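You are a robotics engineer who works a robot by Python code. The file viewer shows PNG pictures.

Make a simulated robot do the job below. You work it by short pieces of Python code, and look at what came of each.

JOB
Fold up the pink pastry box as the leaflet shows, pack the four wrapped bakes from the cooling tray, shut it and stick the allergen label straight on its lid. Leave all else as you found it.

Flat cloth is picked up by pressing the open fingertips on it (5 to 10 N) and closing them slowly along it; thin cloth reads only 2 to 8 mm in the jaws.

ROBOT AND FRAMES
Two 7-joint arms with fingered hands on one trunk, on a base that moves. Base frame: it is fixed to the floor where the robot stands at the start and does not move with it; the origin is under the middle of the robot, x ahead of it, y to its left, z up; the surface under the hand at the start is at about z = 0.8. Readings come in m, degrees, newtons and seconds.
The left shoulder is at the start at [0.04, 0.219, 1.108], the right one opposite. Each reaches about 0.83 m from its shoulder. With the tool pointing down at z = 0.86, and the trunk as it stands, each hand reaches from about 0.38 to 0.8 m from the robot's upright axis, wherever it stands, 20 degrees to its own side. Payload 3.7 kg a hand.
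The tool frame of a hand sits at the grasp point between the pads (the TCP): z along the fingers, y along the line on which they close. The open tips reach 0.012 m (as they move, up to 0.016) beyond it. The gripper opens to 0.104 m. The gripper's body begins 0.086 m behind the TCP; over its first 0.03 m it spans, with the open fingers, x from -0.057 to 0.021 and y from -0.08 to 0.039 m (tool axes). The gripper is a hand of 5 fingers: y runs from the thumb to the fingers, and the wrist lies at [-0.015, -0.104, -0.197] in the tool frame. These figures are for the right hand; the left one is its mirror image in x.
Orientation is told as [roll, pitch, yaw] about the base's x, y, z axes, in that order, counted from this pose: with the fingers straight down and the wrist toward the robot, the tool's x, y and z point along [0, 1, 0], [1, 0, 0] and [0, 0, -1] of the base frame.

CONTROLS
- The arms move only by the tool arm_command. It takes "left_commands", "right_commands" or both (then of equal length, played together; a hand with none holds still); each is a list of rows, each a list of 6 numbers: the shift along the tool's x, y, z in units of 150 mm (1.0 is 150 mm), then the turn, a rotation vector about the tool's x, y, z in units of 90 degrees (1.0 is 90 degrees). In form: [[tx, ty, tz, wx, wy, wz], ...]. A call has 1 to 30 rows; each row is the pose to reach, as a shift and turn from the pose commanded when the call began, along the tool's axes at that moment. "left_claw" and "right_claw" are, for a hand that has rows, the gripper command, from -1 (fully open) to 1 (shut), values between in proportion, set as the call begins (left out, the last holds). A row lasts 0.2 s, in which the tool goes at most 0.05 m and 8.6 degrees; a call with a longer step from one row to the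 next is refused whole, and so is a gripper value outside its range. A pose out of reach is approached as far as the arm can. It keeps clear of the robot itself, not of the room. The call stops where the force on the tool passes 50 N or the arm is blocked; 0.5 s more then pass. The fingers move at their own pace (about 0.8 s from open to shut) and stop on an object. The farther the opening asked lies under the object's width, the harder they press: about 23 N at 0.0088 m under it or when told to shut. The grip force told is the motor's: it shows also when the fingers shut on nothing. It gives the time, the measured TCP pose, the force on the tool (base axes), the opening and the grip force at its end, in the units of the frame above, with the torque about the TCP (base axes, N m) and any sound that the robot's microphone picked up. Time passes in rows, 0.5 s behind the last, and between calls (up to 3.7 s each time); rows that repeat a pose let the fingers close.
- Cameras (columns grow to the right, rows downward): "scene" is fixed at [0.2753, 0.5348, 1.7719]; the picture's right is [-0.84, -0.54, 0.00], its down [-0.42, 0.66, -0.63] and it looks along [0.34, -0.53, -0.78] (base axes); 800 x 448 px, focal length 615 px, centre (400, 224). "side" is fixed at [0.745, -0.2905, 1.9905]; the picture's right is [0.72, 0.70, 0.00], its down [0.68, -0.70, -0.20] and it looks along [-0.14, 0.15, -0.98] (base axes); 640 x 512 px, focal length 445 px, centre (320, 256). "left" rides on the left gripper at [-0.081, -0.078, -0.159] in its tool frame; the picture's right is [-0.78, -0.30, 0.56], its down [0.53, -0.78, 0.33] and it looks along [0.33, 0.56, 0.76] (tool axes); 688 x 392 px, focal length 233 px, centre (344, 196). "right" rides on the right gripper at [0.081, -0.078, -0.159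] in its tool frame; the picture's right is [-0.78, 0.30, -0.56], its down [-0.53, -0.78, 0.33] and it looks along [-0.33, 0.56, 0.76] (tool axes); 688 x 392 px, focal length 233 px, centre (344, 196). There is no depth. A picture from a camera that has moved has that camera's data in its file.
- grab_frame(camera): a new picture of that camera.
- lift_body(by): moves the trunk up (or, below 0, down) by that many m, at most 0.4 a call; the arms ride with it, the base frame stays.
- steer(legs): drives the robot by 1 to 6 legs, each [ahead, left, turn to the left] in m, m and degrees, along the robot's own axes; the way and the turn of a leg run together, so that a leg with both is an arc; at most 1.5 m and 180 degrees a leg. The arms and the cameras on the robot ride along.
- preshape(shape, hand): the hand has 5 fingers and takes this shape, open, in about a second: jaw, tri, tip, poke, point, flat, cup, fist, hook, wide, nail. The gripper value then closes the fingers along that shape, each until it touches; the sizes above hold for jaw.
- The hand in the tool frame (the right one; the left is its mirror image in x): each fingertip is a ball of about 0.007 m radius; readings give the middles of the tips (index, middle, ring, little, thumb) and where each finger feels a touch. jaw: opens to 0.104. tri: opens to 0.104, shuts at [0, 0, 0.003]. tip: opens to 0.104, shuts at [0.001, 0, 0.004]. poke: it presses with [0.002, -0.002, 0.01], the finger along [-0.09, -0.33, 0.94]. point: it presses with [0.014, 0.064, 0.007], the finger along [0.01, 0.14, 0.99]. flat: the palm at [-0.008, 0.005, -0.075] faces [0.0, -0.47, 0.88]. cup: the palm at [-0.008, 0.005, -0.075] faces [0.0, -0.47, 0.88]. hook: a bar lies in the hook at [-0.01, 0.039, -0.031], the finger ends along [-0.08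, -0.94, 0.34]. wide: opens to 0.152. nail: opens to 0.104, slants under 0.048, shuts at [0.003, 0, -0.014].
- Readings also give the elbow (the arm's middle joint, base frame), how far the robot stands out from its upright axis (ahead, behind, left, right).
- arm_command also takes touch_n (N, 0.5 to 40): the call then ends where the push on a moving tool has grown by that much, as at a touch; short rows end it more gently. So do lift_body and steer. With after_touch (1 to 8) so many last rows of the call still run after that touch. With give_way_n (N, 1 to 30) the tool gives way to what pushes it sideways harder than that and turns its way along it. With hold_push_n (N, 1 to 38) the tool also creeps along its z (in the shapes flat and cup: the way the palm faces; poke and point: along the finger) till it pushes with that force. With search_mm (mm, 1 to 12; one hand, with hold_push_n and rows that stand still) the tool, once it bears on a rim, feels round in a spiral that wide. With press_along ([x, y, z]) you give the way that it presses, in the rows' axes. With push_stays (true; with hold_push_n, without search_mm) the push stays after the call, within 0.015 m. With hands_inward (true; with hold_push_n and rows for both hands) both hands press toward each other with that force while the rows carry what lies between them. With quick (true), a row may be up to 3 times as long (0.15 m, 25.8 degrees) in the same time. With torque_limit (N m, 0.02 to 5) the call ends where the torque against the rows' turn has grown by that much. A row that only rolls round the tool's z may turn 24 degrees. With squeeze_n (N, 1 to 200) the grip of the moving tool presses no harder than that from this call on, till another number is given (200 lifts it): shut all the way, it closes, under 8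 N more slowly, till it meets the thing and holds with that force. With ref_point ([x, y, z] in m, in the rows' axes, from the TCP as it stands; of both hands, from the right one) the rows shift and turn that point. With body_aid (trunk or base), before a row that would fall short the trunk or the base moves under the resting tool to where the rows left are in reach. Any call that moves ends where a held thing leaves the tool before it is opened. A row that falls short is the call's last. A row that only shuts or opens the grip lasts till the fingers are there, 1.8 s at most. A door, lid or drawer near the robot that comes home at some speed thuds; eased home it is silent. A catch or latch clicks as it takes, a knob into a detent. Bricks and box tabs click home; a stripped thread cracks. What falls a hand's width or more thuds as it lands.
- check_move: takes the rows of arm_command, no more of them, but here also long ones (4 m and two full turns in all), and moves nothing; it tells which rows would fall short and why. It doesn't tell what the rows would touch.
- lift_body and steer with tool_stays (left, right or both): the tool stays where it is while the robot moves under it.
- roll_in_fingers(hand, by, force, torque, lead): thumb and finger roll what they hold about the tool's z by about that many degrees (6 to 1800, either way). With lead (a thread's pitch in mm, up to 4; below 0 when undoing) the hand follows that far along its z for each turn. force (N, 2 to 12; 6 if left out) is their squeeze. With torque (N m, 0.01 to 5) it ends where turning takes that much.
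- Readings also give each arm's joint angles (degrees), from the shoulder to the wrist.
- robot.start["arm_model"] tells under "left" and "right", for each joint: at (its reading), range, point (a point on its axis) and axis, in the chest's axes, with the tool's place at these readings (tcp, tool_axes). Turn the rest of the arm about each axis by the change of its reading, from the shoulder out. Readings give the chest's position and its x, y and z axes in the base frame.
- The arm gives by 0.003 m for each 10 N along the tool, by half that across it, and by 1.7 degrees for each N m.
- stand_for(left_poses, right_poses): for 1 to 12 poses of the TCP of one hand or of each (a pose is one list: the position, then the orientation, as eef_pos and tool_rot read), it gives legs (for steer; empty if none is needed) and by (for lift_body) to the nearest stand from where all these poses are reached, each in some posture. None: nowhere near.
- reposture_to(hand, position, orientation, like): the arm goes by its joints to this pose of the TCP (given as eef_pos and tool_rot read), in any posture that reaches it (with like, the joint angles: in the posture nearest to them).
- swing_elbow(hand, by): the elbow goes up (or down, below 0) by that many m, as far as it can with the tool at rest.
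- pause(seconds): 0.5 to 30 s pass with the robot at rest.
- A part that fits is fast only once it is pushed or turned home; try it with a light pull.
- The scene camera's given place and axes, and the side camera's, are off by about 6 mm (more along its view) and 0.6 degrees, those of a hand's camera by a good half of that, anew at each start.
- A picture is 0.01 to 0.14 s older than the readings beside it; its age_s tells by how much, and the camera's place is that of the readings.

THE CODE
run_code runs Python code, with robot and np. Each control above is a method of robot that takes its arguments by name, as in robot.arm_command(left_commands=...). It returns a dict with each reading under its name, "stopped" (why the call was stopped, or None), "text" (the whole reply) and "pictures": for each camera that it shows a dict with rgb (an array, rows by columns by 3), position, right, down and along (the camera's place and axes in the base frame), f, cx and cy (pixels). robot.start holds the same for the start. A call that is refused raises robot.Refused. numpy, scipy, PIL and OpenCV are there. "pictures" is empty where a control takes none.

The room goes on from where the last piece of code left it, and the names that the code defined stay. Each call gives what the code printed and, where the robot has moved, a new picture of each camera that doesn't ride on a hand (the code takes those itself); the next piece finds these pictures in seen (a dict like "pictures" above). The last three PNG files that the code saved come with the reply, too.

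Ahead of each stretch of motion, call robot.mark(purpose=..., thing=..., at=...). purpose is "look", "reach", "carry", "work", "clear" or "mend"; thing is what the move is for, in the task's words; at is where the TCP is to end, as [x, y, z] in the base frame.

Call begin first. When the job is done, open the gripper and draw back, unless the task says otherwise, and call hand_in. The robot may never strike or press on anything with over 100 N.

Request:
begin()

```text
The code runs in /workdir/runs/start0.
clock: 0.0
left_eef_pos: [0.6035, -0.0066, 0.9995]
left_tool_rot: [0.2, 0.1, 0.0]
left_contact_force: [0.0, 0.2, 0.3]
left_wrist_torque: [-0.03, 0.03, -0.01]
left_finger_gap: 0.1036
left_finger_force: 0.1
left_shape: jaw
left_fingertips: [[-0.0061, 0.0578, 0.0036], [0.0112, 0.059, 0.0039], [0.0276, 0.0597, -0.0002], [0.0437, 0.0575, -0.019], [-0.0004, -0.0591, 0.0024]]
left_joint angles: [83.3, 6.6, -61.1, 73.7, 42.3, -94.4, 53.7]
left_elbow: [0.3587, 0.2406, 1.0832]
right_eef_pos: [0.3612, -0.3731, 1.0655]
right_tool_rot: [0.1, 0.1, 0.0]
right_contact_force: [0.0, -0.2, 0.5]
right_wrist_torque: [0.05, 0.01, -0.02]
right_finger_gap: 0.1036
right_finger_force: 0.2
right_shape: jaw
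right_fingertips: [[0.0068, 0.0578, 0.0026], [-0.0114, 0.058, 0.0042], [-0.0282, 0.0587, 0.0001], [-0.043, 0.0569, -0.0192], [0.0009, -0.0586, 0.0018]]
right_joint angles: [32.1, 81.7, 9.2, 125.8, 85.7, -98.2, 34.5]
right_elbow: [0.0799, -0.5336, 1.084]
trunk travel left (down, up): [-0.345, 0.127]
robot x, y, heading: [-0.0014, 0.0033, 0.1]
stands out: [0.681, 0.376, 0.311, 0.607]
chest position: [0.001, -0.0026, 1.1071]
chest axes: [[1.0, 0.0, -0.0016], [0.0, 1.0, 0.002], [0.0016, -0.002, 1.0]]
at 0 s; pictures: scene, side
```

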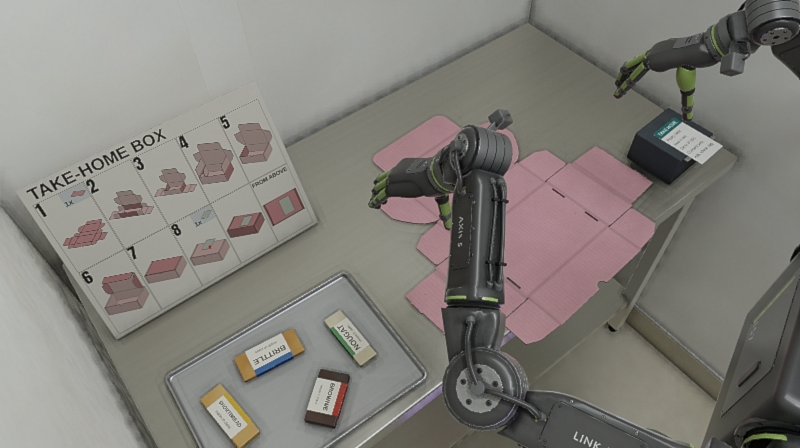

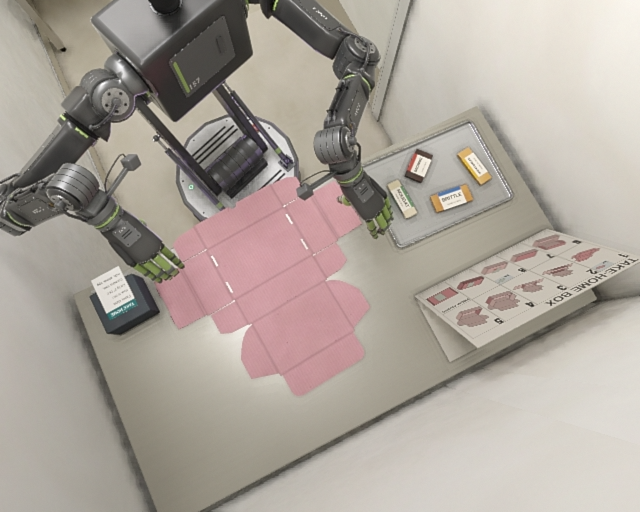

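```python
import numpy as np, cv2
from PIL import Image
print(robot.start.keys())
print(robot.start['arm_model'])
P = robot.start['pictures']
print({k:{kk:(vv if kk!='rgb' else vv.shape) for kk,vv in v.items()} for k,v in P.items()})
def save(img,name,s=1,box=None):
    if box is not None:
        x0,y0,x1,y1=box; img=img[y0:y1,x0:x1]
    im=Image.fromarray(img)
    if s!=1: im=im.resize((int(im.width*s),int(im.height*s)),Image.LANCZOS)
    im.save(name)
save(P['scene']['rgb'],'leaf.png',4,(10,75,330,345))
L=robot.grab_frame(camera='left'); R=robot.grab_frame(camera='right')
print(L.keys())
save(L['pictures']['left']['rgb'],'l.png',2)
save(R['pictures']['right']['rgb'],'r.png',2)
```

```text
dict_keys(['stopped', 'text', 'clock', 'left_eef_pos', 'left_tool_rot', 'left_contact_force', 'left_wrist_torque', 'left_finger_gap', 'left_finger_force', 'left_shape', 'left_fingertips', 'left_joint angles', 'left_elbow', 'right_eef_pos', 'right_tool_rot', 'right_contact_force', 'right_wrist_torque', 'right_finger_gap', 'right_finger_force', 'right_shape', 'right_fingertips', 'right_joint angles', 'right_elbow', 'trunk travel left (down, up)', 'robot x, y, heading', 'stands out', 'chest position', 'chest axes', 'pictures', 'arm_model'])
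{'left': {'at': [83.34, 6.56, -61.1, 73.74, 42.34, -94.38, 53.69], 'range': [[-66.0, 170.0], [-23.0, 147.0], [-147.0, 147.0], [2.0, 144.0], [-164.0, 164.0], [-115.0, 115.0], [-172.0, 172.0]], 'point': [[0.0382, 0.1528, 0.0004], [0.0382, 0.2213, 0.0002], [0.1321, 0.2322, -0.0106], [0.3543, 0.2401, -0.0265], [0.4122, 0.172, 0.008], [0.4968, 0.0123, 0.0916], [0.53, 0.0122, 0.0477]], 'axis': [[0.0, -1.0, 0.002], [0.1143, 0.002, 0.9934], [-0.9869, -0.114, 0.1138], [-0.0453, -0.4818, -0.8751], [-0.4248, 0.8022, -0.4197], [-0.6425, -0.5937, -0.4845], [-0.6035, 0.0024, 0.7974]], 'slides': [False, False, False, False, False, False, False], 'tcp': [0.6017, -0.0033, -0.1054], 'tool_axes': [[0.0, 1.0, -0.003], [1.0, 0.0, 0.0021], [0.0021, -0.003, -1.0]]}, 'right': {'at': [32.09, 81.73, 9.22, 125.82, 85.7, -98.25, 34.47], 'range': [[-66.0, 170.0], [-23.0, 147.0], [-147.0, 147.0], [2.0, 144.0], [-164.0, 164.0], [-115.0, 115.0], [-172.0, 172.0]], 'point': [[0.0382, -0.1484, 0.0009], [0.0382, -0.217, 0.0011], [0.0455, -0.3111, -0.0103], [0.0775, -0.5314, -0.0237], [0.1404, -0.4951, 0.0388], [0.2527, -0.3832, 0.1593], [0.2859, -0.3834, 0.1154]], 'axis': [[0.0, -1.0, 0.002], [-0.8464, -0.001, -0.5326], [0.0766, -0.9898, -0.1197], [-0.6559, -0.1405, 0.7417], [0.5642, 0.5616, 0.6052], [0.451, -0.8236, 0.3439], [0.6036, -0.0024, -0.7973]], 'slides': [False, False, False, False, False, False, False], 'tcp': [0.3576, -0.3688, -0.0378], 'tool_axes': [[0.0003, 1.0, -0.0028], [1.0, -0.0003, 0.0022], [0.0022, -0.0028, -1.0]]}}
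{'scene': {'position': array([0.2753, 0.5348, 1.7719]), 'right': array([-0.8444, -0.5357,  0.    ]), 'down': array([-0.4175,  0.6581, -0.6265]), 'along': array([ 0.3356, -0.529 , -0.7794]), 'f': 615.4, 'cx': 400.0, 'cy': 224.0, 'age_s': 0.016, 'rgb': (448, 800, 3)}, 'right': {'position': array([ 0.2829, -0.293 ,  1.2248]), 'right': array([ 0.2967, -0.7764,  0.556 ]), 'down': array([-0.7769, -0.5348, -0.3321]), 'along': array([ 0.5552, -0.3334, -0.7619]), 'f': 232.6, 'cx': 344.0, 'cy': 196.0, 'age_s': 0.033, 'rgb': (392, 688, 3)}, 'left': {'position': array([ 0.5263, -0.0897,  1.1583]), 'right': array([-0.2961, -0.7753, -0.5579]), 'down': array([-0.776 ,  0.5358, -0.3328]), 'along': array([ 0.5569,  0.3344, -0.7603]), 'f': 232.6, 'cx': 344.0, 'cy': 196.0, 'age_s': 0.027, 'rgb': (392, 688, 3)}, 'side': {'position': array([ 0.745 , -0.2905,  1.9905]), 'right': array([0.7168, 0.6973, 0.    ]), 'down': array([ 0.6826, -0.7016, -0.2048]), 'along': array([-0.1428,  0.1468, -0.9788]), 'f': 444.9, 'cx': 320.0, 'cy': 256.0, 'age_s': 0.025, 'rgb': (512, 640, 3)}}
dict_keys(['stopped', 'text', 'taken', 'pictures'])
at 0 s; pictures: leaf.png, l.png, r.png
```

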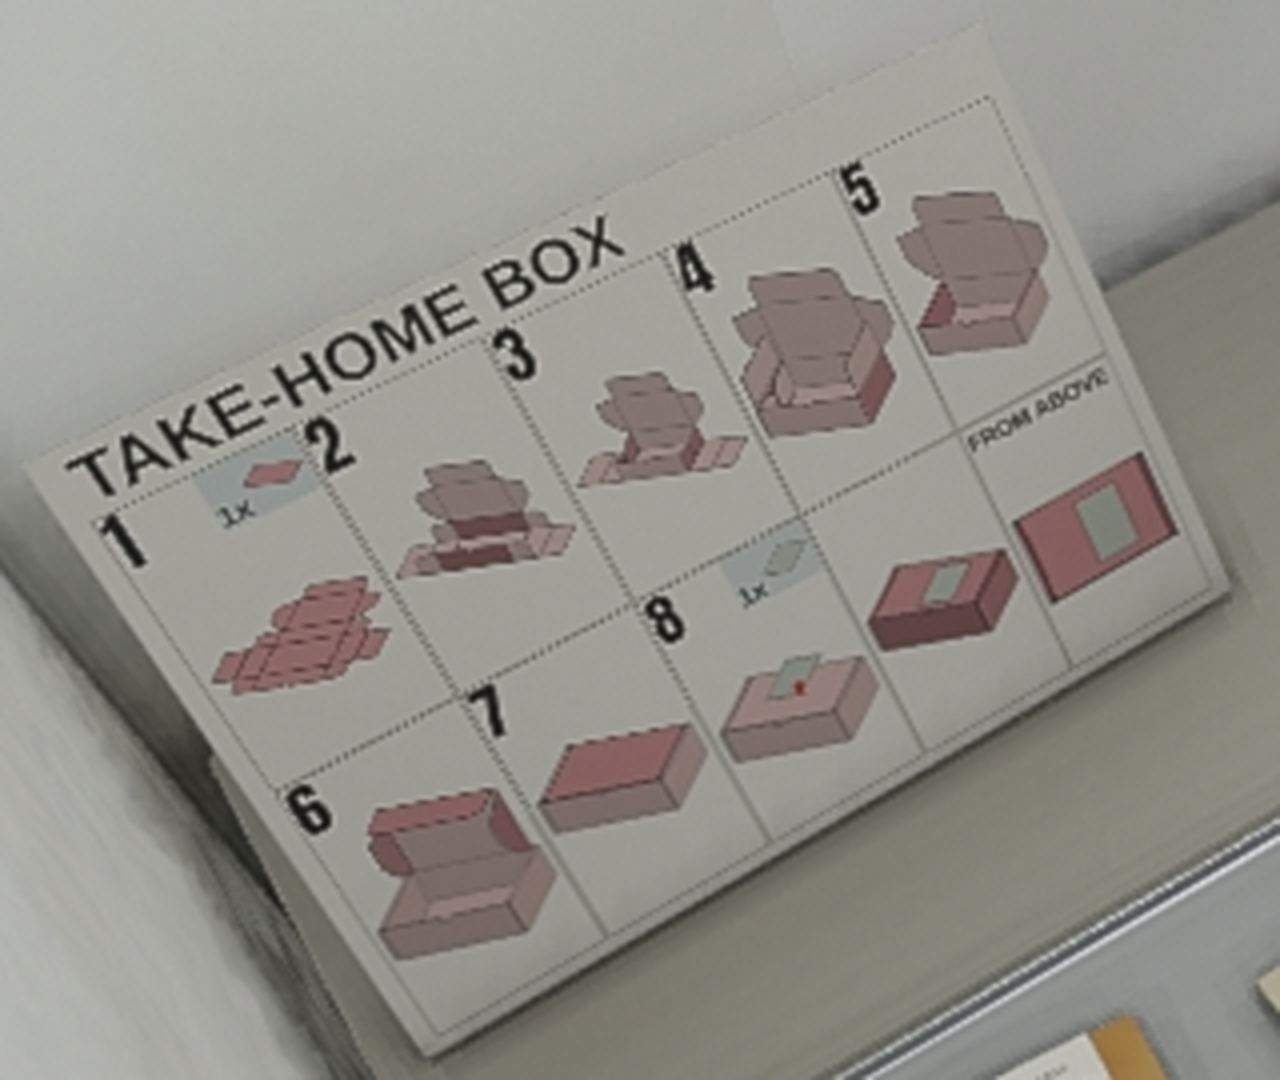

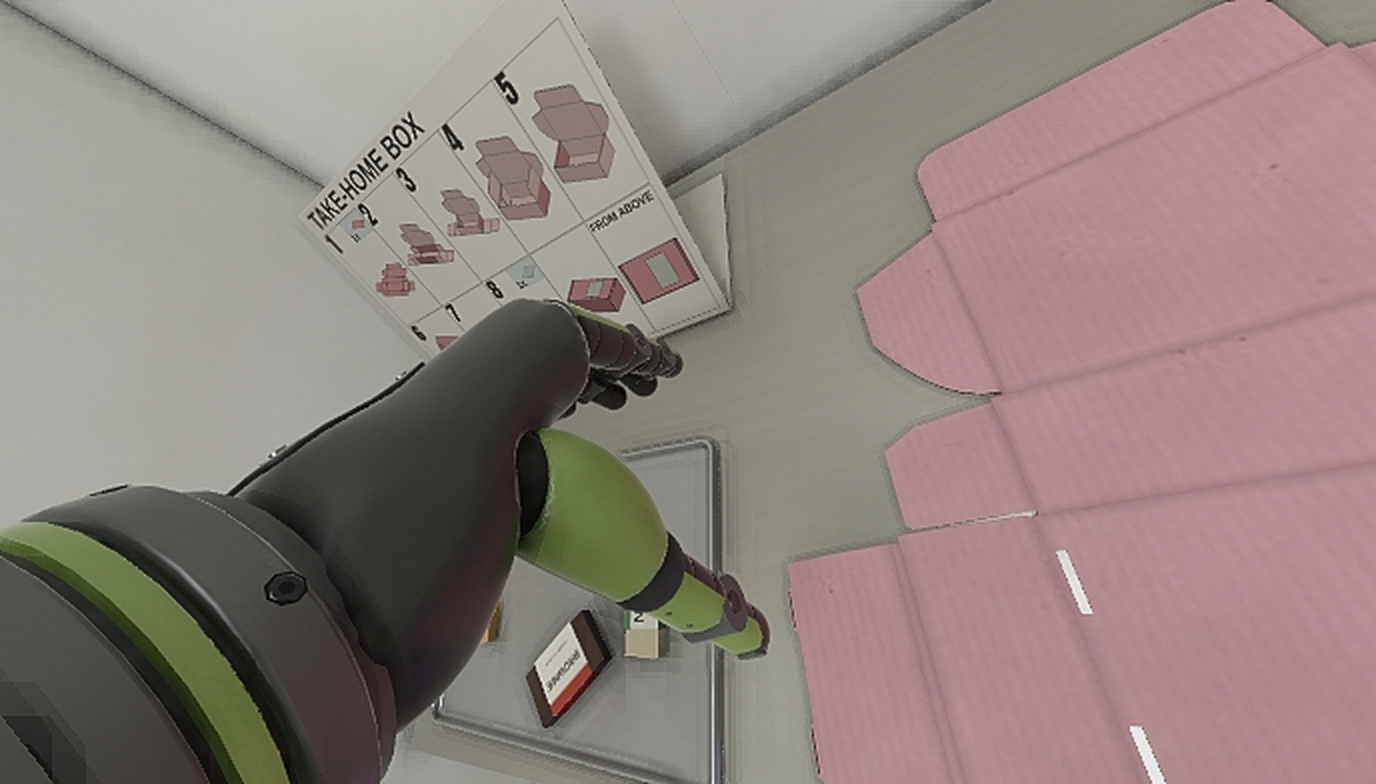

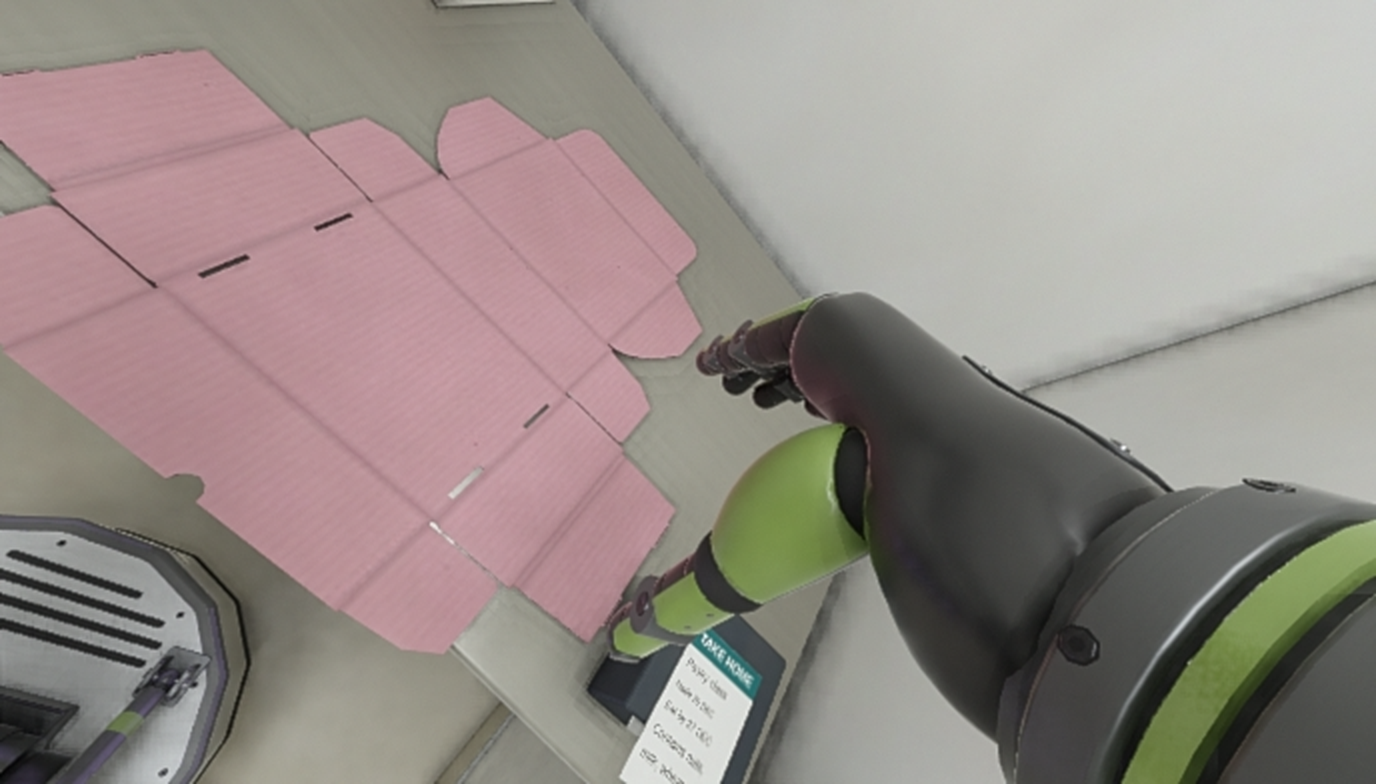

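```python
def proj(cam,p):
    p=np.asarray(p,float); d=p-cam['position']
    z=d@cam['along']
    return np.stack([cam['cx']+cam['f']*(d@cam['right'])/z, cam['cy']+cam['f']*(d@cam['down'])/z],-1)
def ray(cam,u,v):
    d=np.array(cam['along'])+np.array(cam['right'])*(u-cam['cx'])/cam['f']+np.array(cam['down'])*(v-cam['cy'])/cam['f']
    return d/np.linalg.norm(d)
def bp(cam,u,v,z):
    d=ray(cam,u,v); t=(z-cam['position'][2])/d[2]
    return cam['position']+t*d
def tri(obs):
    A=np.zeros((3,3));b=np.zeros(3)
    for cam,u,v in obs:
        d=ray(cam,u,v);M=np.eye(3)-np.outer(d,d);A+=M;b+=M@cam['position']
    p=np.linalg.solve(A,b)
    return p,[float(np.linalg.norm(np.cross(ray(c,u,v),p-c['position']))) for c,u,v in obs]
def rect(cam,z,xr,yr,res=0.0005,grid=0.05):
    # image: up = +x, left = +y
    xs=np.arange(xr[1],xr[0],-res); ys=np.arange(yr[1],yr[0],-res)
    X,Y=np.meshgrid(xs,ys,indexing='ij')
    uv=proj(cam,np.stack([X,Y,np.full_like(X,z)],-1)).astype(np.float32)
    im=cv2.remap(np.ascontiguousarray(cam['rgb']),uv[...,0],uv[...,1],cv2.INTER_CUBIC)
    if grid:
        for x in np.arange(np.ceil(xr[0]/grid)*grid,xr[1],grid):
            r=int(round((xr[1]-x)/res)); cv2.line(im,(0,r),(12,r),(0,0,255),1); cv2.putText(im,'%.2f'%x,(14,r+4),0,0.4,(0,0,255),1)
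            for y in np.arange(np.ceil(yr[0]/grid)*grid,yr[1],grid):
                c=int(round((yr[1]-y)/res)); cv2.drawMarker(im,(c,r),(0,0,255),0,5,1)
        for y in np.arange(np.ceil(yr[0]/grid)*grid,yr[1],grid):
            c=int(round((yr[1]-y)/res)); cv2.putText(im,'%.2f'%y,(c-16,12),0,0.4,(0,0,255),1)
    return im
P0=dict(P); P0['left']=L['pictures']['left']; P0['right']=R['pictures']['right']
for k,n in (('side','a'),('scene','b'),('right','c')):
    save(rect(P0[k],0.8,(0.2,0.85),(-0.45,0.3),0.0006),n+'.png')
```

```text
at 0 s; pictures: a.png, b.png, c.png
```

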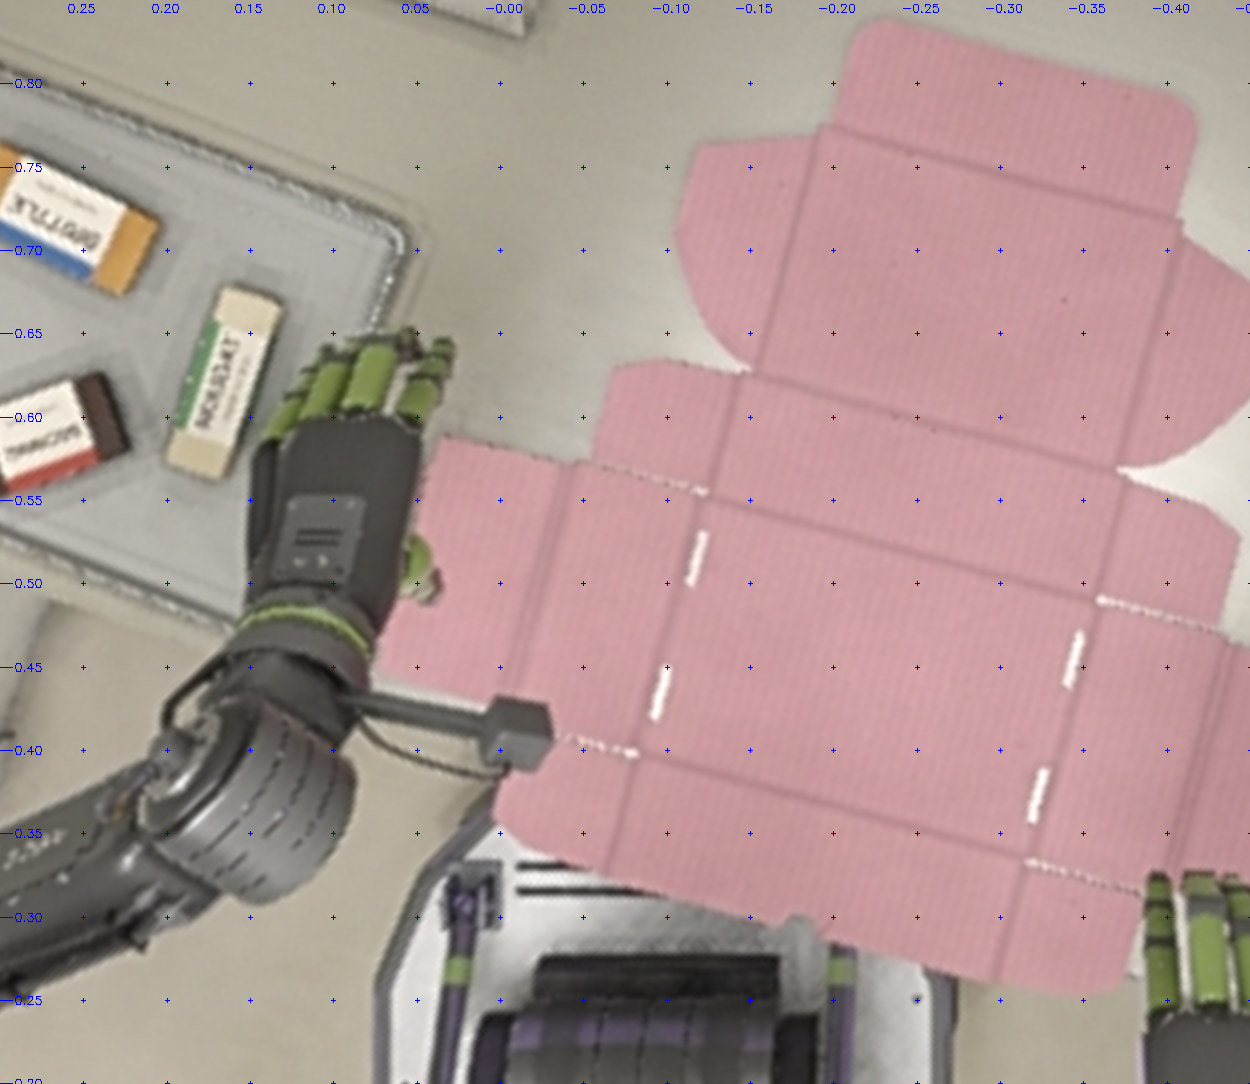

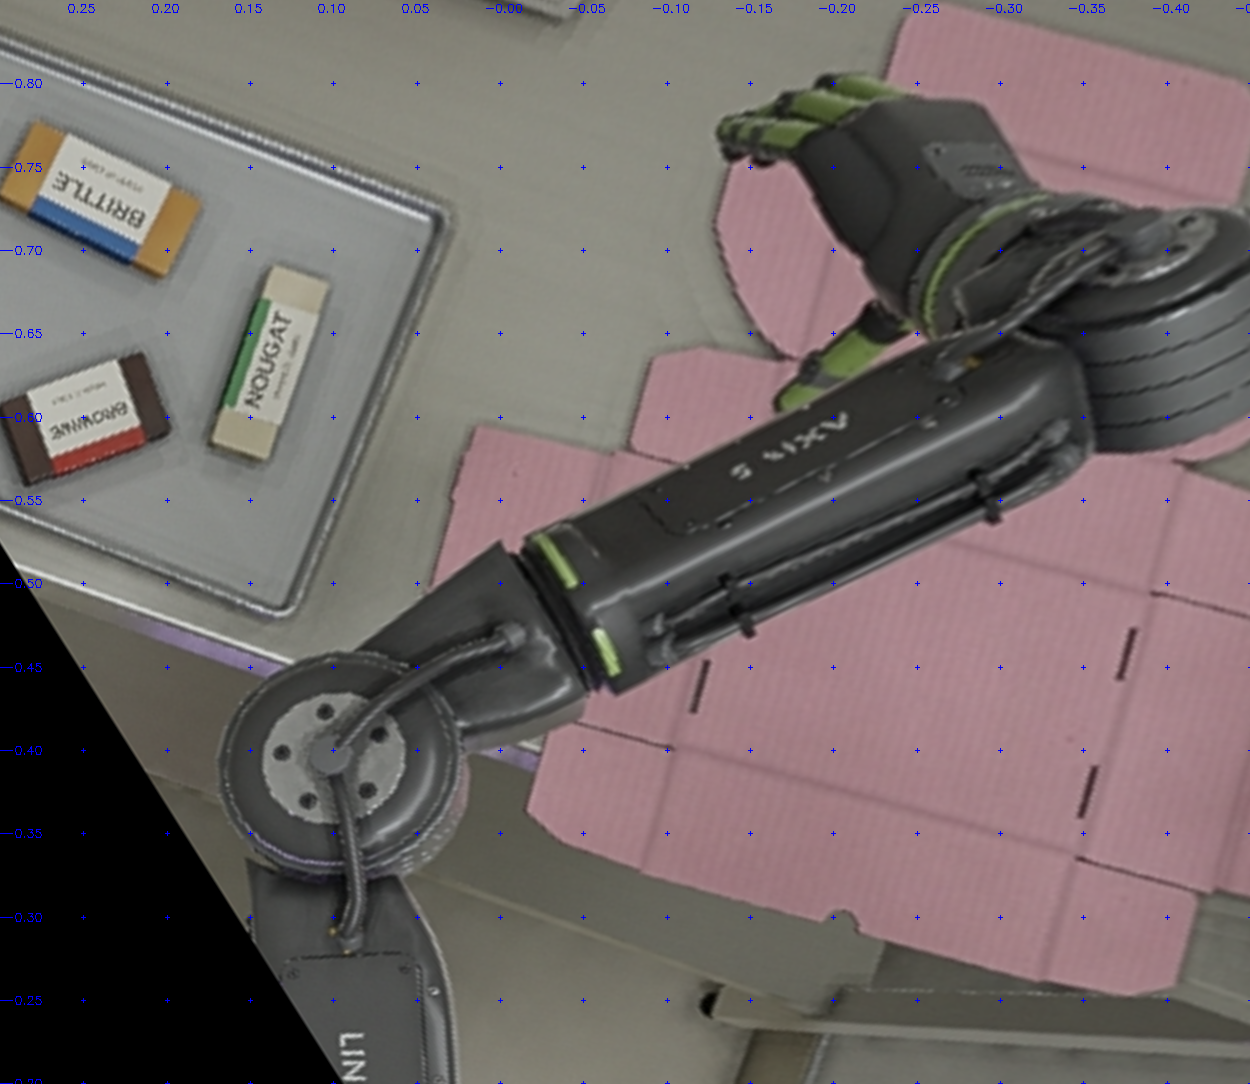

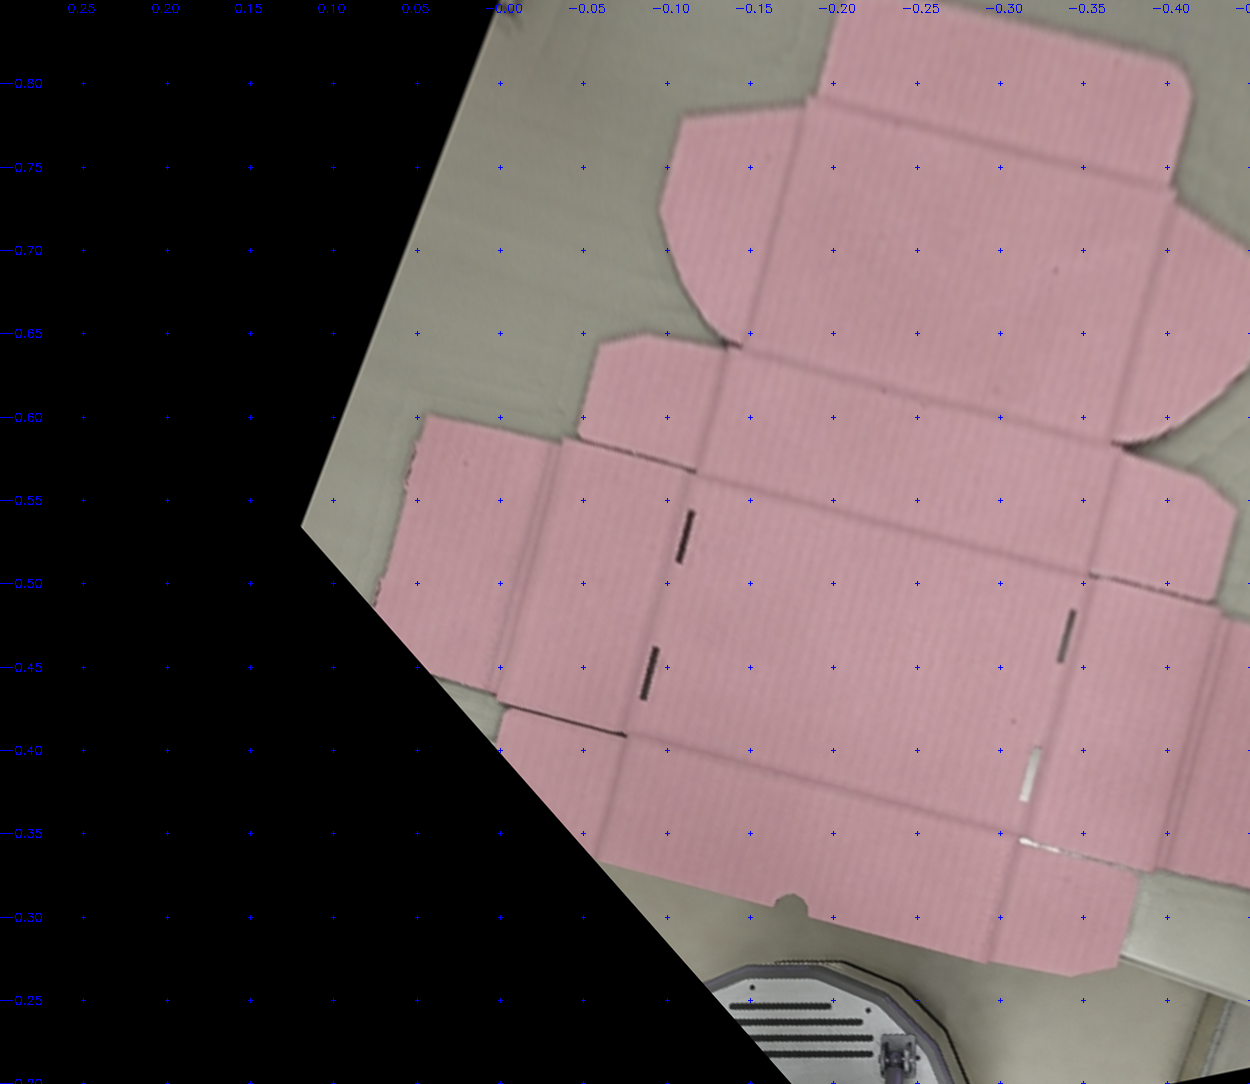

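```python
save(rect(P0['left'],0.8,(0.2,0.85),(-0.45,0.3),0.0006),'a.png')
save(rect(P0['side'],0.8,(0.1,1.1),(-0.85,0.55),0.001),'b.png')
save(rect(P0['scene'],0.8,(0.1,1.1),(-0.85,0.55),0.001),'c.png')
```

```text
at 0 s; pictures: a.png, b.png, c.png
```

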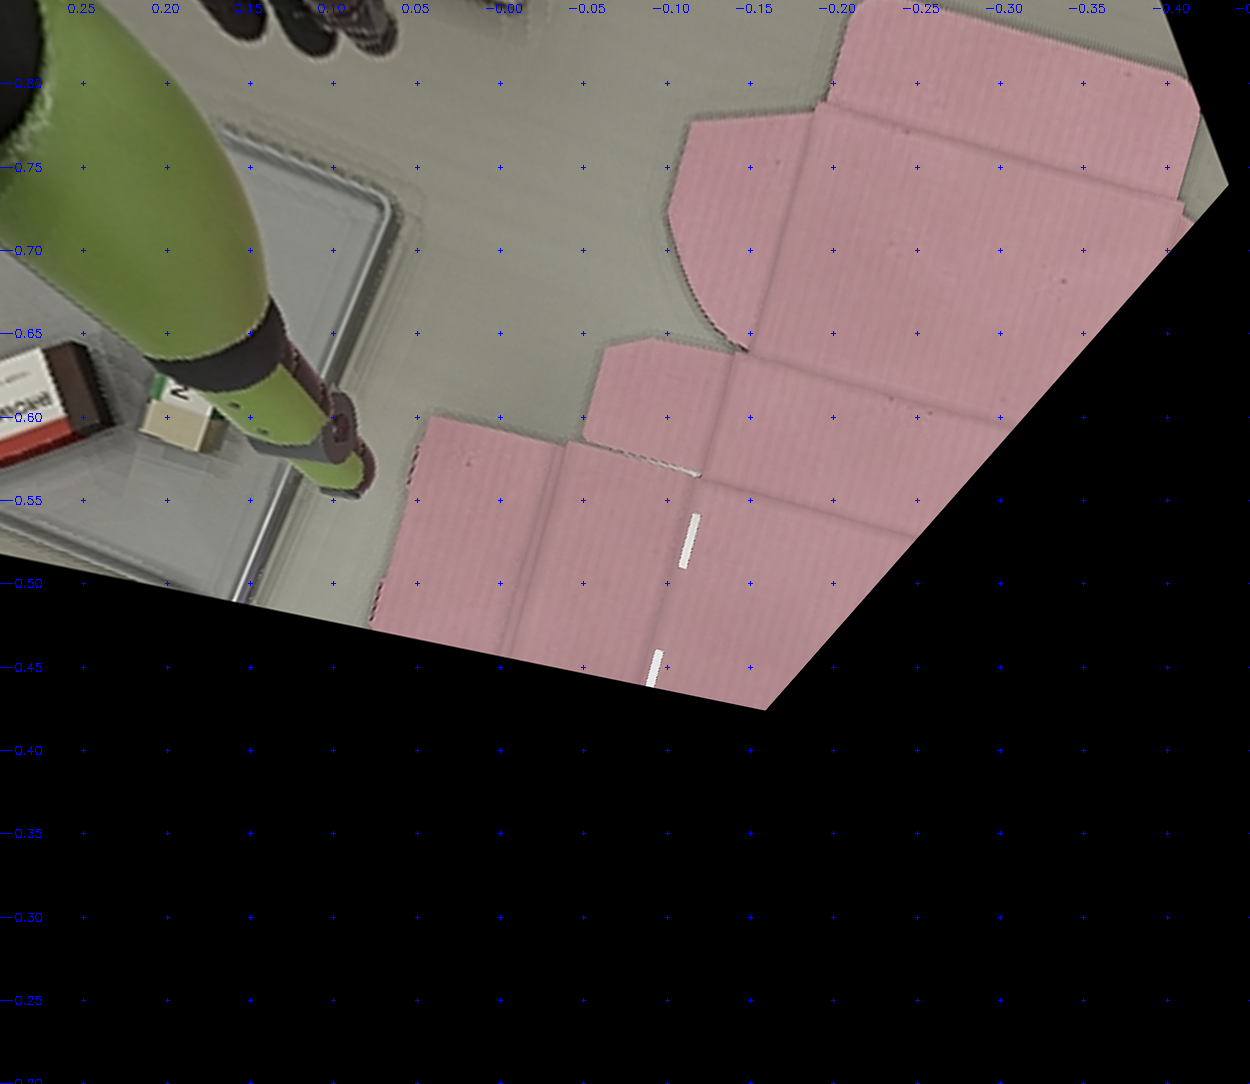

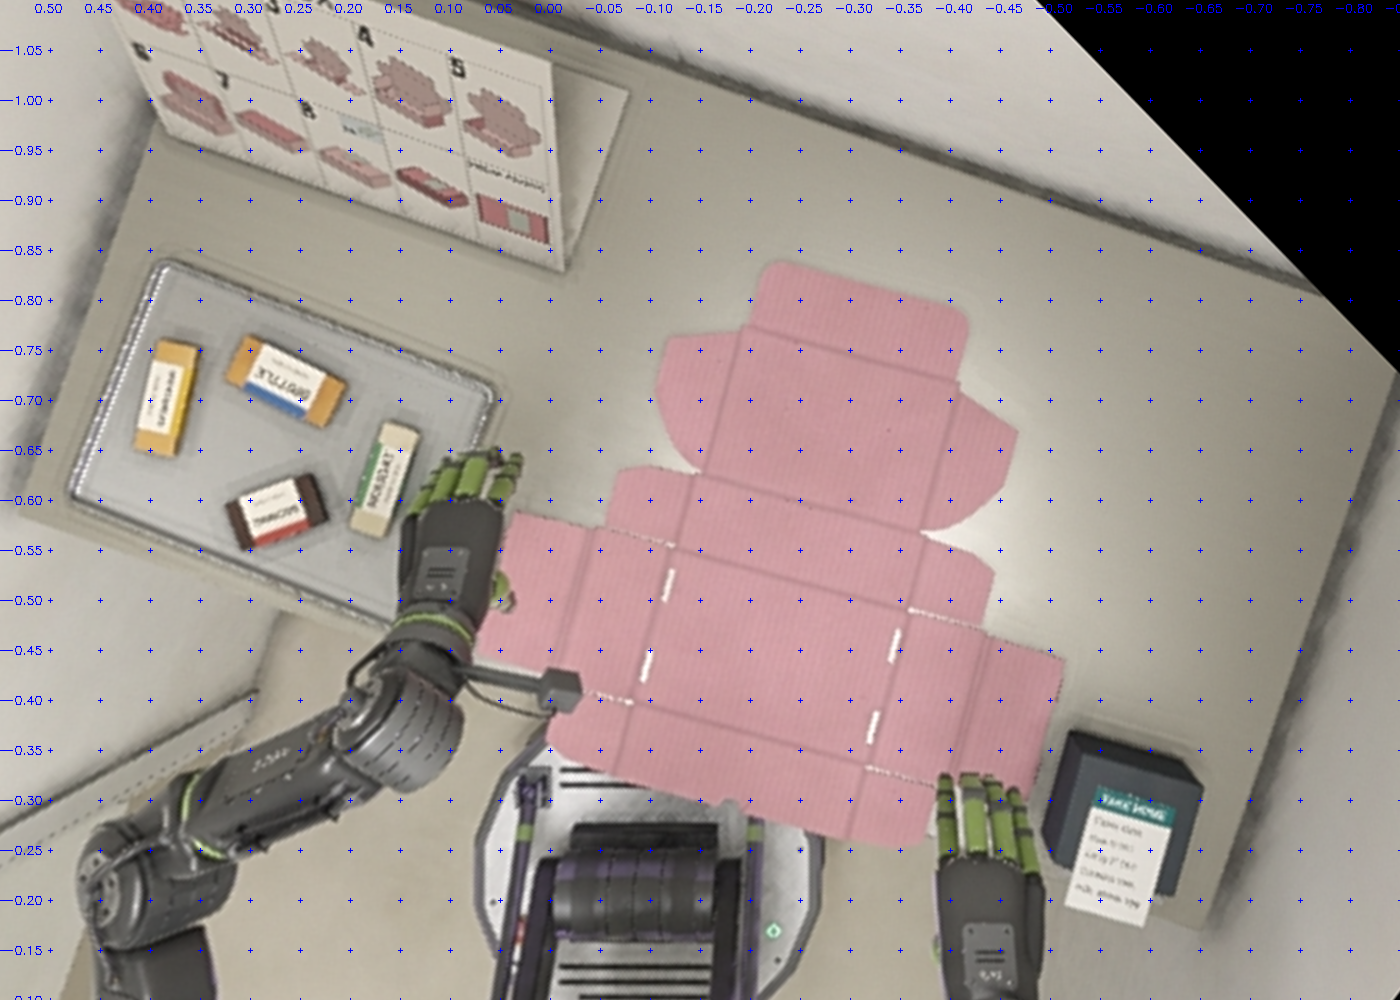

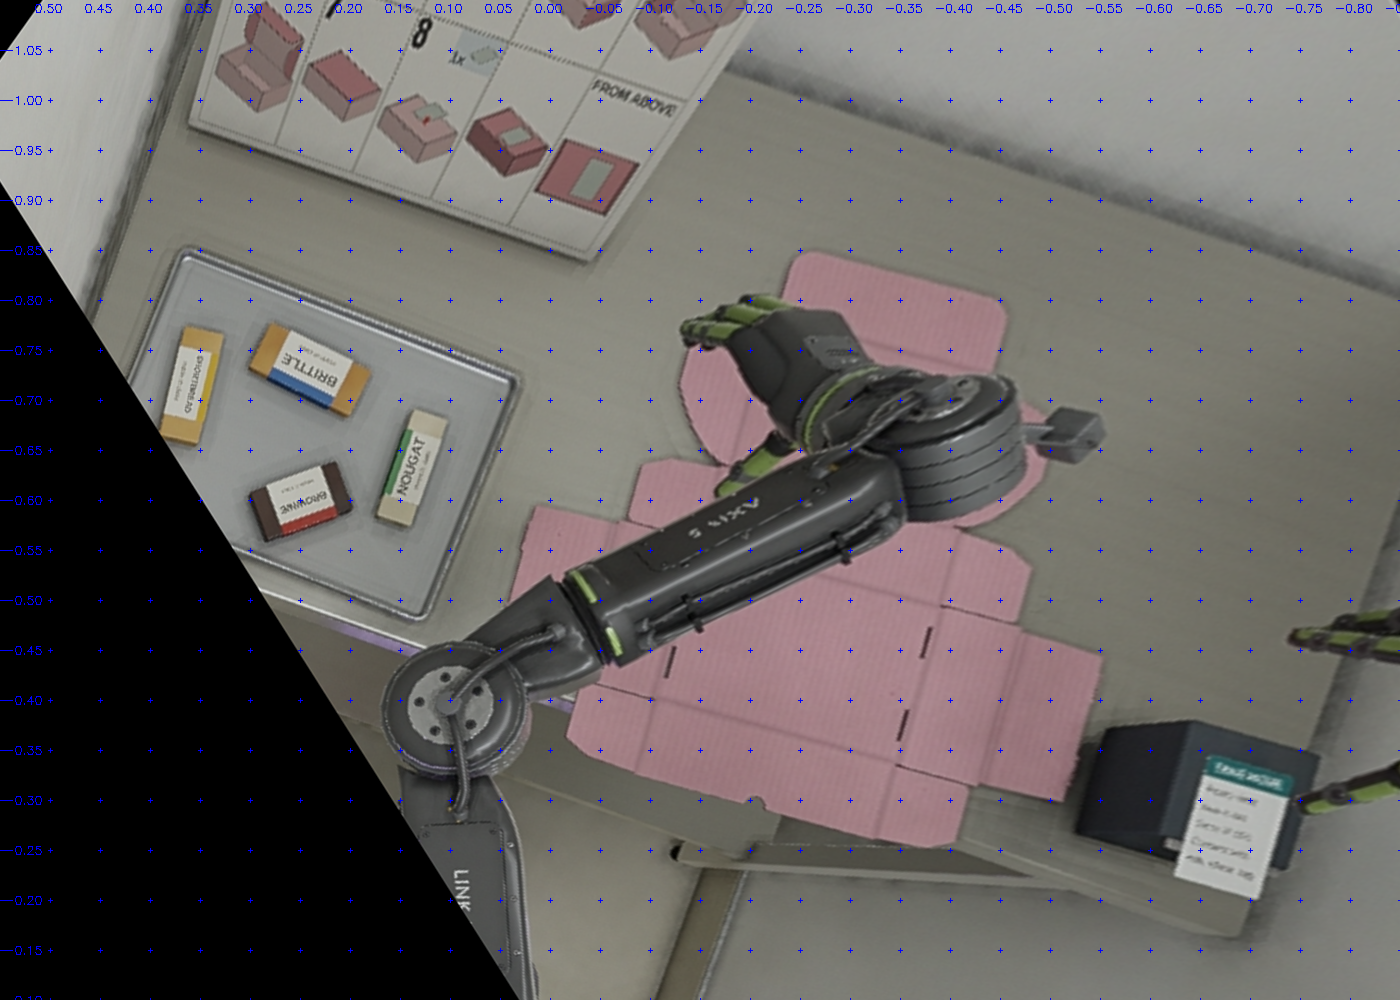

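```python
from scipy.optimize import least_squares
from scipy.spatial.transform import Rotation as Ro
F={'side':dict(sLB=(697,559),sLF=(661,693),sRB=(1073,660),sRF=(1038,795),bLB=(708,492),bLF=(637,753),bRB=(1097,599),bRF=(1025,861),notch=(797,915),w1=(697,147),w2=(676,233),iw=(441,435),dot=(1064,300),lL=(819,125),lR=(1183,219),eLB=(616,367)),
'right':dict(sLB=(686,537),sLF=(650,673),sRB=(1067,636),sRF=(1030,774),bLB=(696,472),bLF=(627,736),bRB=(1090,574),bRF=(1019,840),notch=(792,894),w1=(683,116),w2=(659,208),iw=(428,414),dot=(1056,271),lL=(807,96),lR=(1177,190),eLB=(600,344)),
'left':dict(sLB=(689,541),bLB=(701,476),w1=(692,121),w2=(668,213),iw=(431,416),dot=(1063,281),lL=(818,102),lR=(1185,203),eLB=(605,347)),
'scene':dict(sLF=(700,686),sRB=(1127,654),sRF=(1088,792),bLF=(675,749),bRB=(1151,592),bRF=(1076,858),notch=(844,910),iw=(476,426),eLB=(652,356),w2=(713,226))}
OBS={k:{n:proj(P0[k],[0.85-r*0.0006,0.3-c*0.0006,0.8]) for n,(c,r) in v.items()} for k,v in F.items()}
names=list(F['side']); cams=list(F)
def adj(cam,d):
    c=dict(cam); B=np.stack([cam['right'],cam['down'],cam['along']],1)
    U,_,Vt=np.linalg.svd(B);B=U@Vt
    c['position']=cam['position']+B@d[:3]
    B2=B@Ro.from_rotvec(d[3:]).as_matrix()
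    c['right'],c['down'],c['along']=B2.T
    return c
sig={'side':(0.005,0.5),'scene':(0.005,0.5),'left':(0.003,0.3),'right':(0.003,0.3)}
def res(x):
    z=x[0]; D=x[1:25].reshape(4,6); pts=x[25:].reshape(-1,2); r=[]
    for i,k in enumerate(cams):
        c=adj(P0[k],D[i])
        for n,uv in OBS[k].items():
            j=names.index(n); r+=list((proj(c,[*pts[j],z])-uv)/0.5)
        r+=list(D[i,:3]/sig[k][0])+list(D[i,3:]/np.radians(sig[k][1]))
    return np.array(r)
x0=np.concatenate([[0.82],np.zeros(24),np.array([bp(P0['side'],*OBS['side'][n],0.82)[:2] for n in names]).ravel()])
s=least_squares(res,x0,x_scale=0.01)
print(s.x[0],np.round(s.x[1:25].reshape(4,6)*[1000,1000,1000,57.3,57.3,57.3],2),np.sqrt(np.mean(s.fun**2)))
cov=np.linalg.inv(s.jac.T@s.jac);print(np.sqrt(np.diag(cov))[[0,25,26]])
PT={n:s.x[25+2*i:27+2*i] for i,n in enumerate(names)}
for n in names: print(n,np.round(PT[n],4))
CD={k:s.x[1:25].reshape(4,6)[i] for i,k in enumerate(cams)}
```

```text
0.8060498110733418 [[ 0.93 -0.21 -2.03 -0.1   0.38 -0.01]
 [ 0.42 -0.46 -0.45 -0.35 -0.17  0.31]
 [ 0.45  0.35  0.19 -0.21  0.07 -0.21]
 [ 0.75  1.64  2.06 -0.57 -0.8   0.36]] 0.44555258401918585
[0.00332459 0.00230188 0.00221663]
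sLB [ 0.5243 -0.1138]
sLF [ 0.4439 -0.0921]
sRB [ 0.4634 -0.3392]
sRF [ 0.3823 -0.317 ]
bLB [ 0.5627 -0.1205]
bLF [ 0.4069 -0.0779]
bRB [ 0.4998 -0.3532]
bRF [ 0.3434 -0.31  ]
notch [ 0.3123 -0.1752]
w1 [ 0.771  -0.1144]
w2 [ 0.7172 -0.1004]
iw [0.5977 0.0384]
dot [ 0.6786 -0.3335]
lL [ 0.7829 -0.188 ]
lR [ 0.7252 -0.4052]
eLB [ 0.6385 -0.0641]
at 0 s; pictures: none, as the robot has not moved
```

```python
C0=np.mean([PT[n] for n in ('bLB','bLF','bRB','bRF')],0)
d=(PT['sLB']-PT['sRB'])+(PT['sLF']-PT['sRF'])+(PT['bLB']-PT['bRB'])+(PT['bLF']-PT['bRF'])
TH0=np.arctan2(d[1],d[0])-np.pi/2
print(C0,np.degrees(TH0))
def cam(k,pic): return adj(pic,CD[k])
def Rz(a): return np.array([[np.cos(a),-np.sin(a),0],[np.sin(a),np.cos(a),0],[0,0,1]])
def rectb(c,z,ur,vr,res=0.0005,grid=0.02,C=None,TH=None):
    C=C0 if C is None else C; TH=TH0 if TH is None else TH
    us=np.arange(ur[1],ur[0],-res); vs=np.arange(vr[1],vr[0],-res)
    U,V=np.meshgrid(us,vs,indexing='ij')
    Pw=np.stack([U,V,np.full_like(U,z)],-1)@Rz(TH).T+np.array([C[0],C[1],0])
    uv=proj(c,Pw).astype(np.float32)
    im=cv2.remap(np.ascontiguousarray(c['rgb']),uv[...,0],uv[...,1],cv2.INTER_CUBIC)
    if grid:
        for x in np.arange(np.ceil(ur[0]/grid)*grid,ur[1],grid):
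            r=int(round((ur[1]-x)/res)); cv2.putText(im,'%d'%round(x*1000),(2,r+4),0,0.4,(0,0,255),1)
            for y in np.arange(np.ceil(vr[0]/grid)*grid,vr[1],grid):
                cc=int(round((vr[1]-y)/res)); cv2.drawMarker(im,(cc,r),(0,0,255),0,3,1)
        for y in np.arange(np.ceil(vr[0]/grid)*grid,vr[1],grid):
            cc=int(round((vr[1]-y)/res)); cv2.putText(im,'%d'%round(y*1000),(cc-14,12),0,0.35,(0,0,255),1)
    return im
save(rectb(cam('right',P0['right']),0.806,(-0.2,0.42),(-0.32,0.32)),'a.png')
save(rectb(cam('side',P0['side']),0.806,(-0.2,0.42),(-0.32,0.32)),'b.png')
# leaflet, averaged over several frames
fr=[robot.grab_frame(camera='scene')['pictures']['scene']['rgb'].astype(float) for i in range(8)]
av=np.mean(fr,0).astype(np.uint8)
src=np.float32([[10+22/4,75+462/4],[10+985/4,75+18/4],[10+1230/4,75+592/4],[10+430/4,75+1057/4]])
H=cv2.getPerspectiveTransform(src,np.float32([[0,0],[1600,0],[1600,1000],[0,1000]]))
save(cv2.warpPerspective(av,H,(1600,1000),flags=cv2.INTER_LANCZOS4),'c.png')
```

```text
[ 0.4531988  -0.21537927] -15.216558350520597
at 0 s; pictures: a.png, b.png, c.png
```

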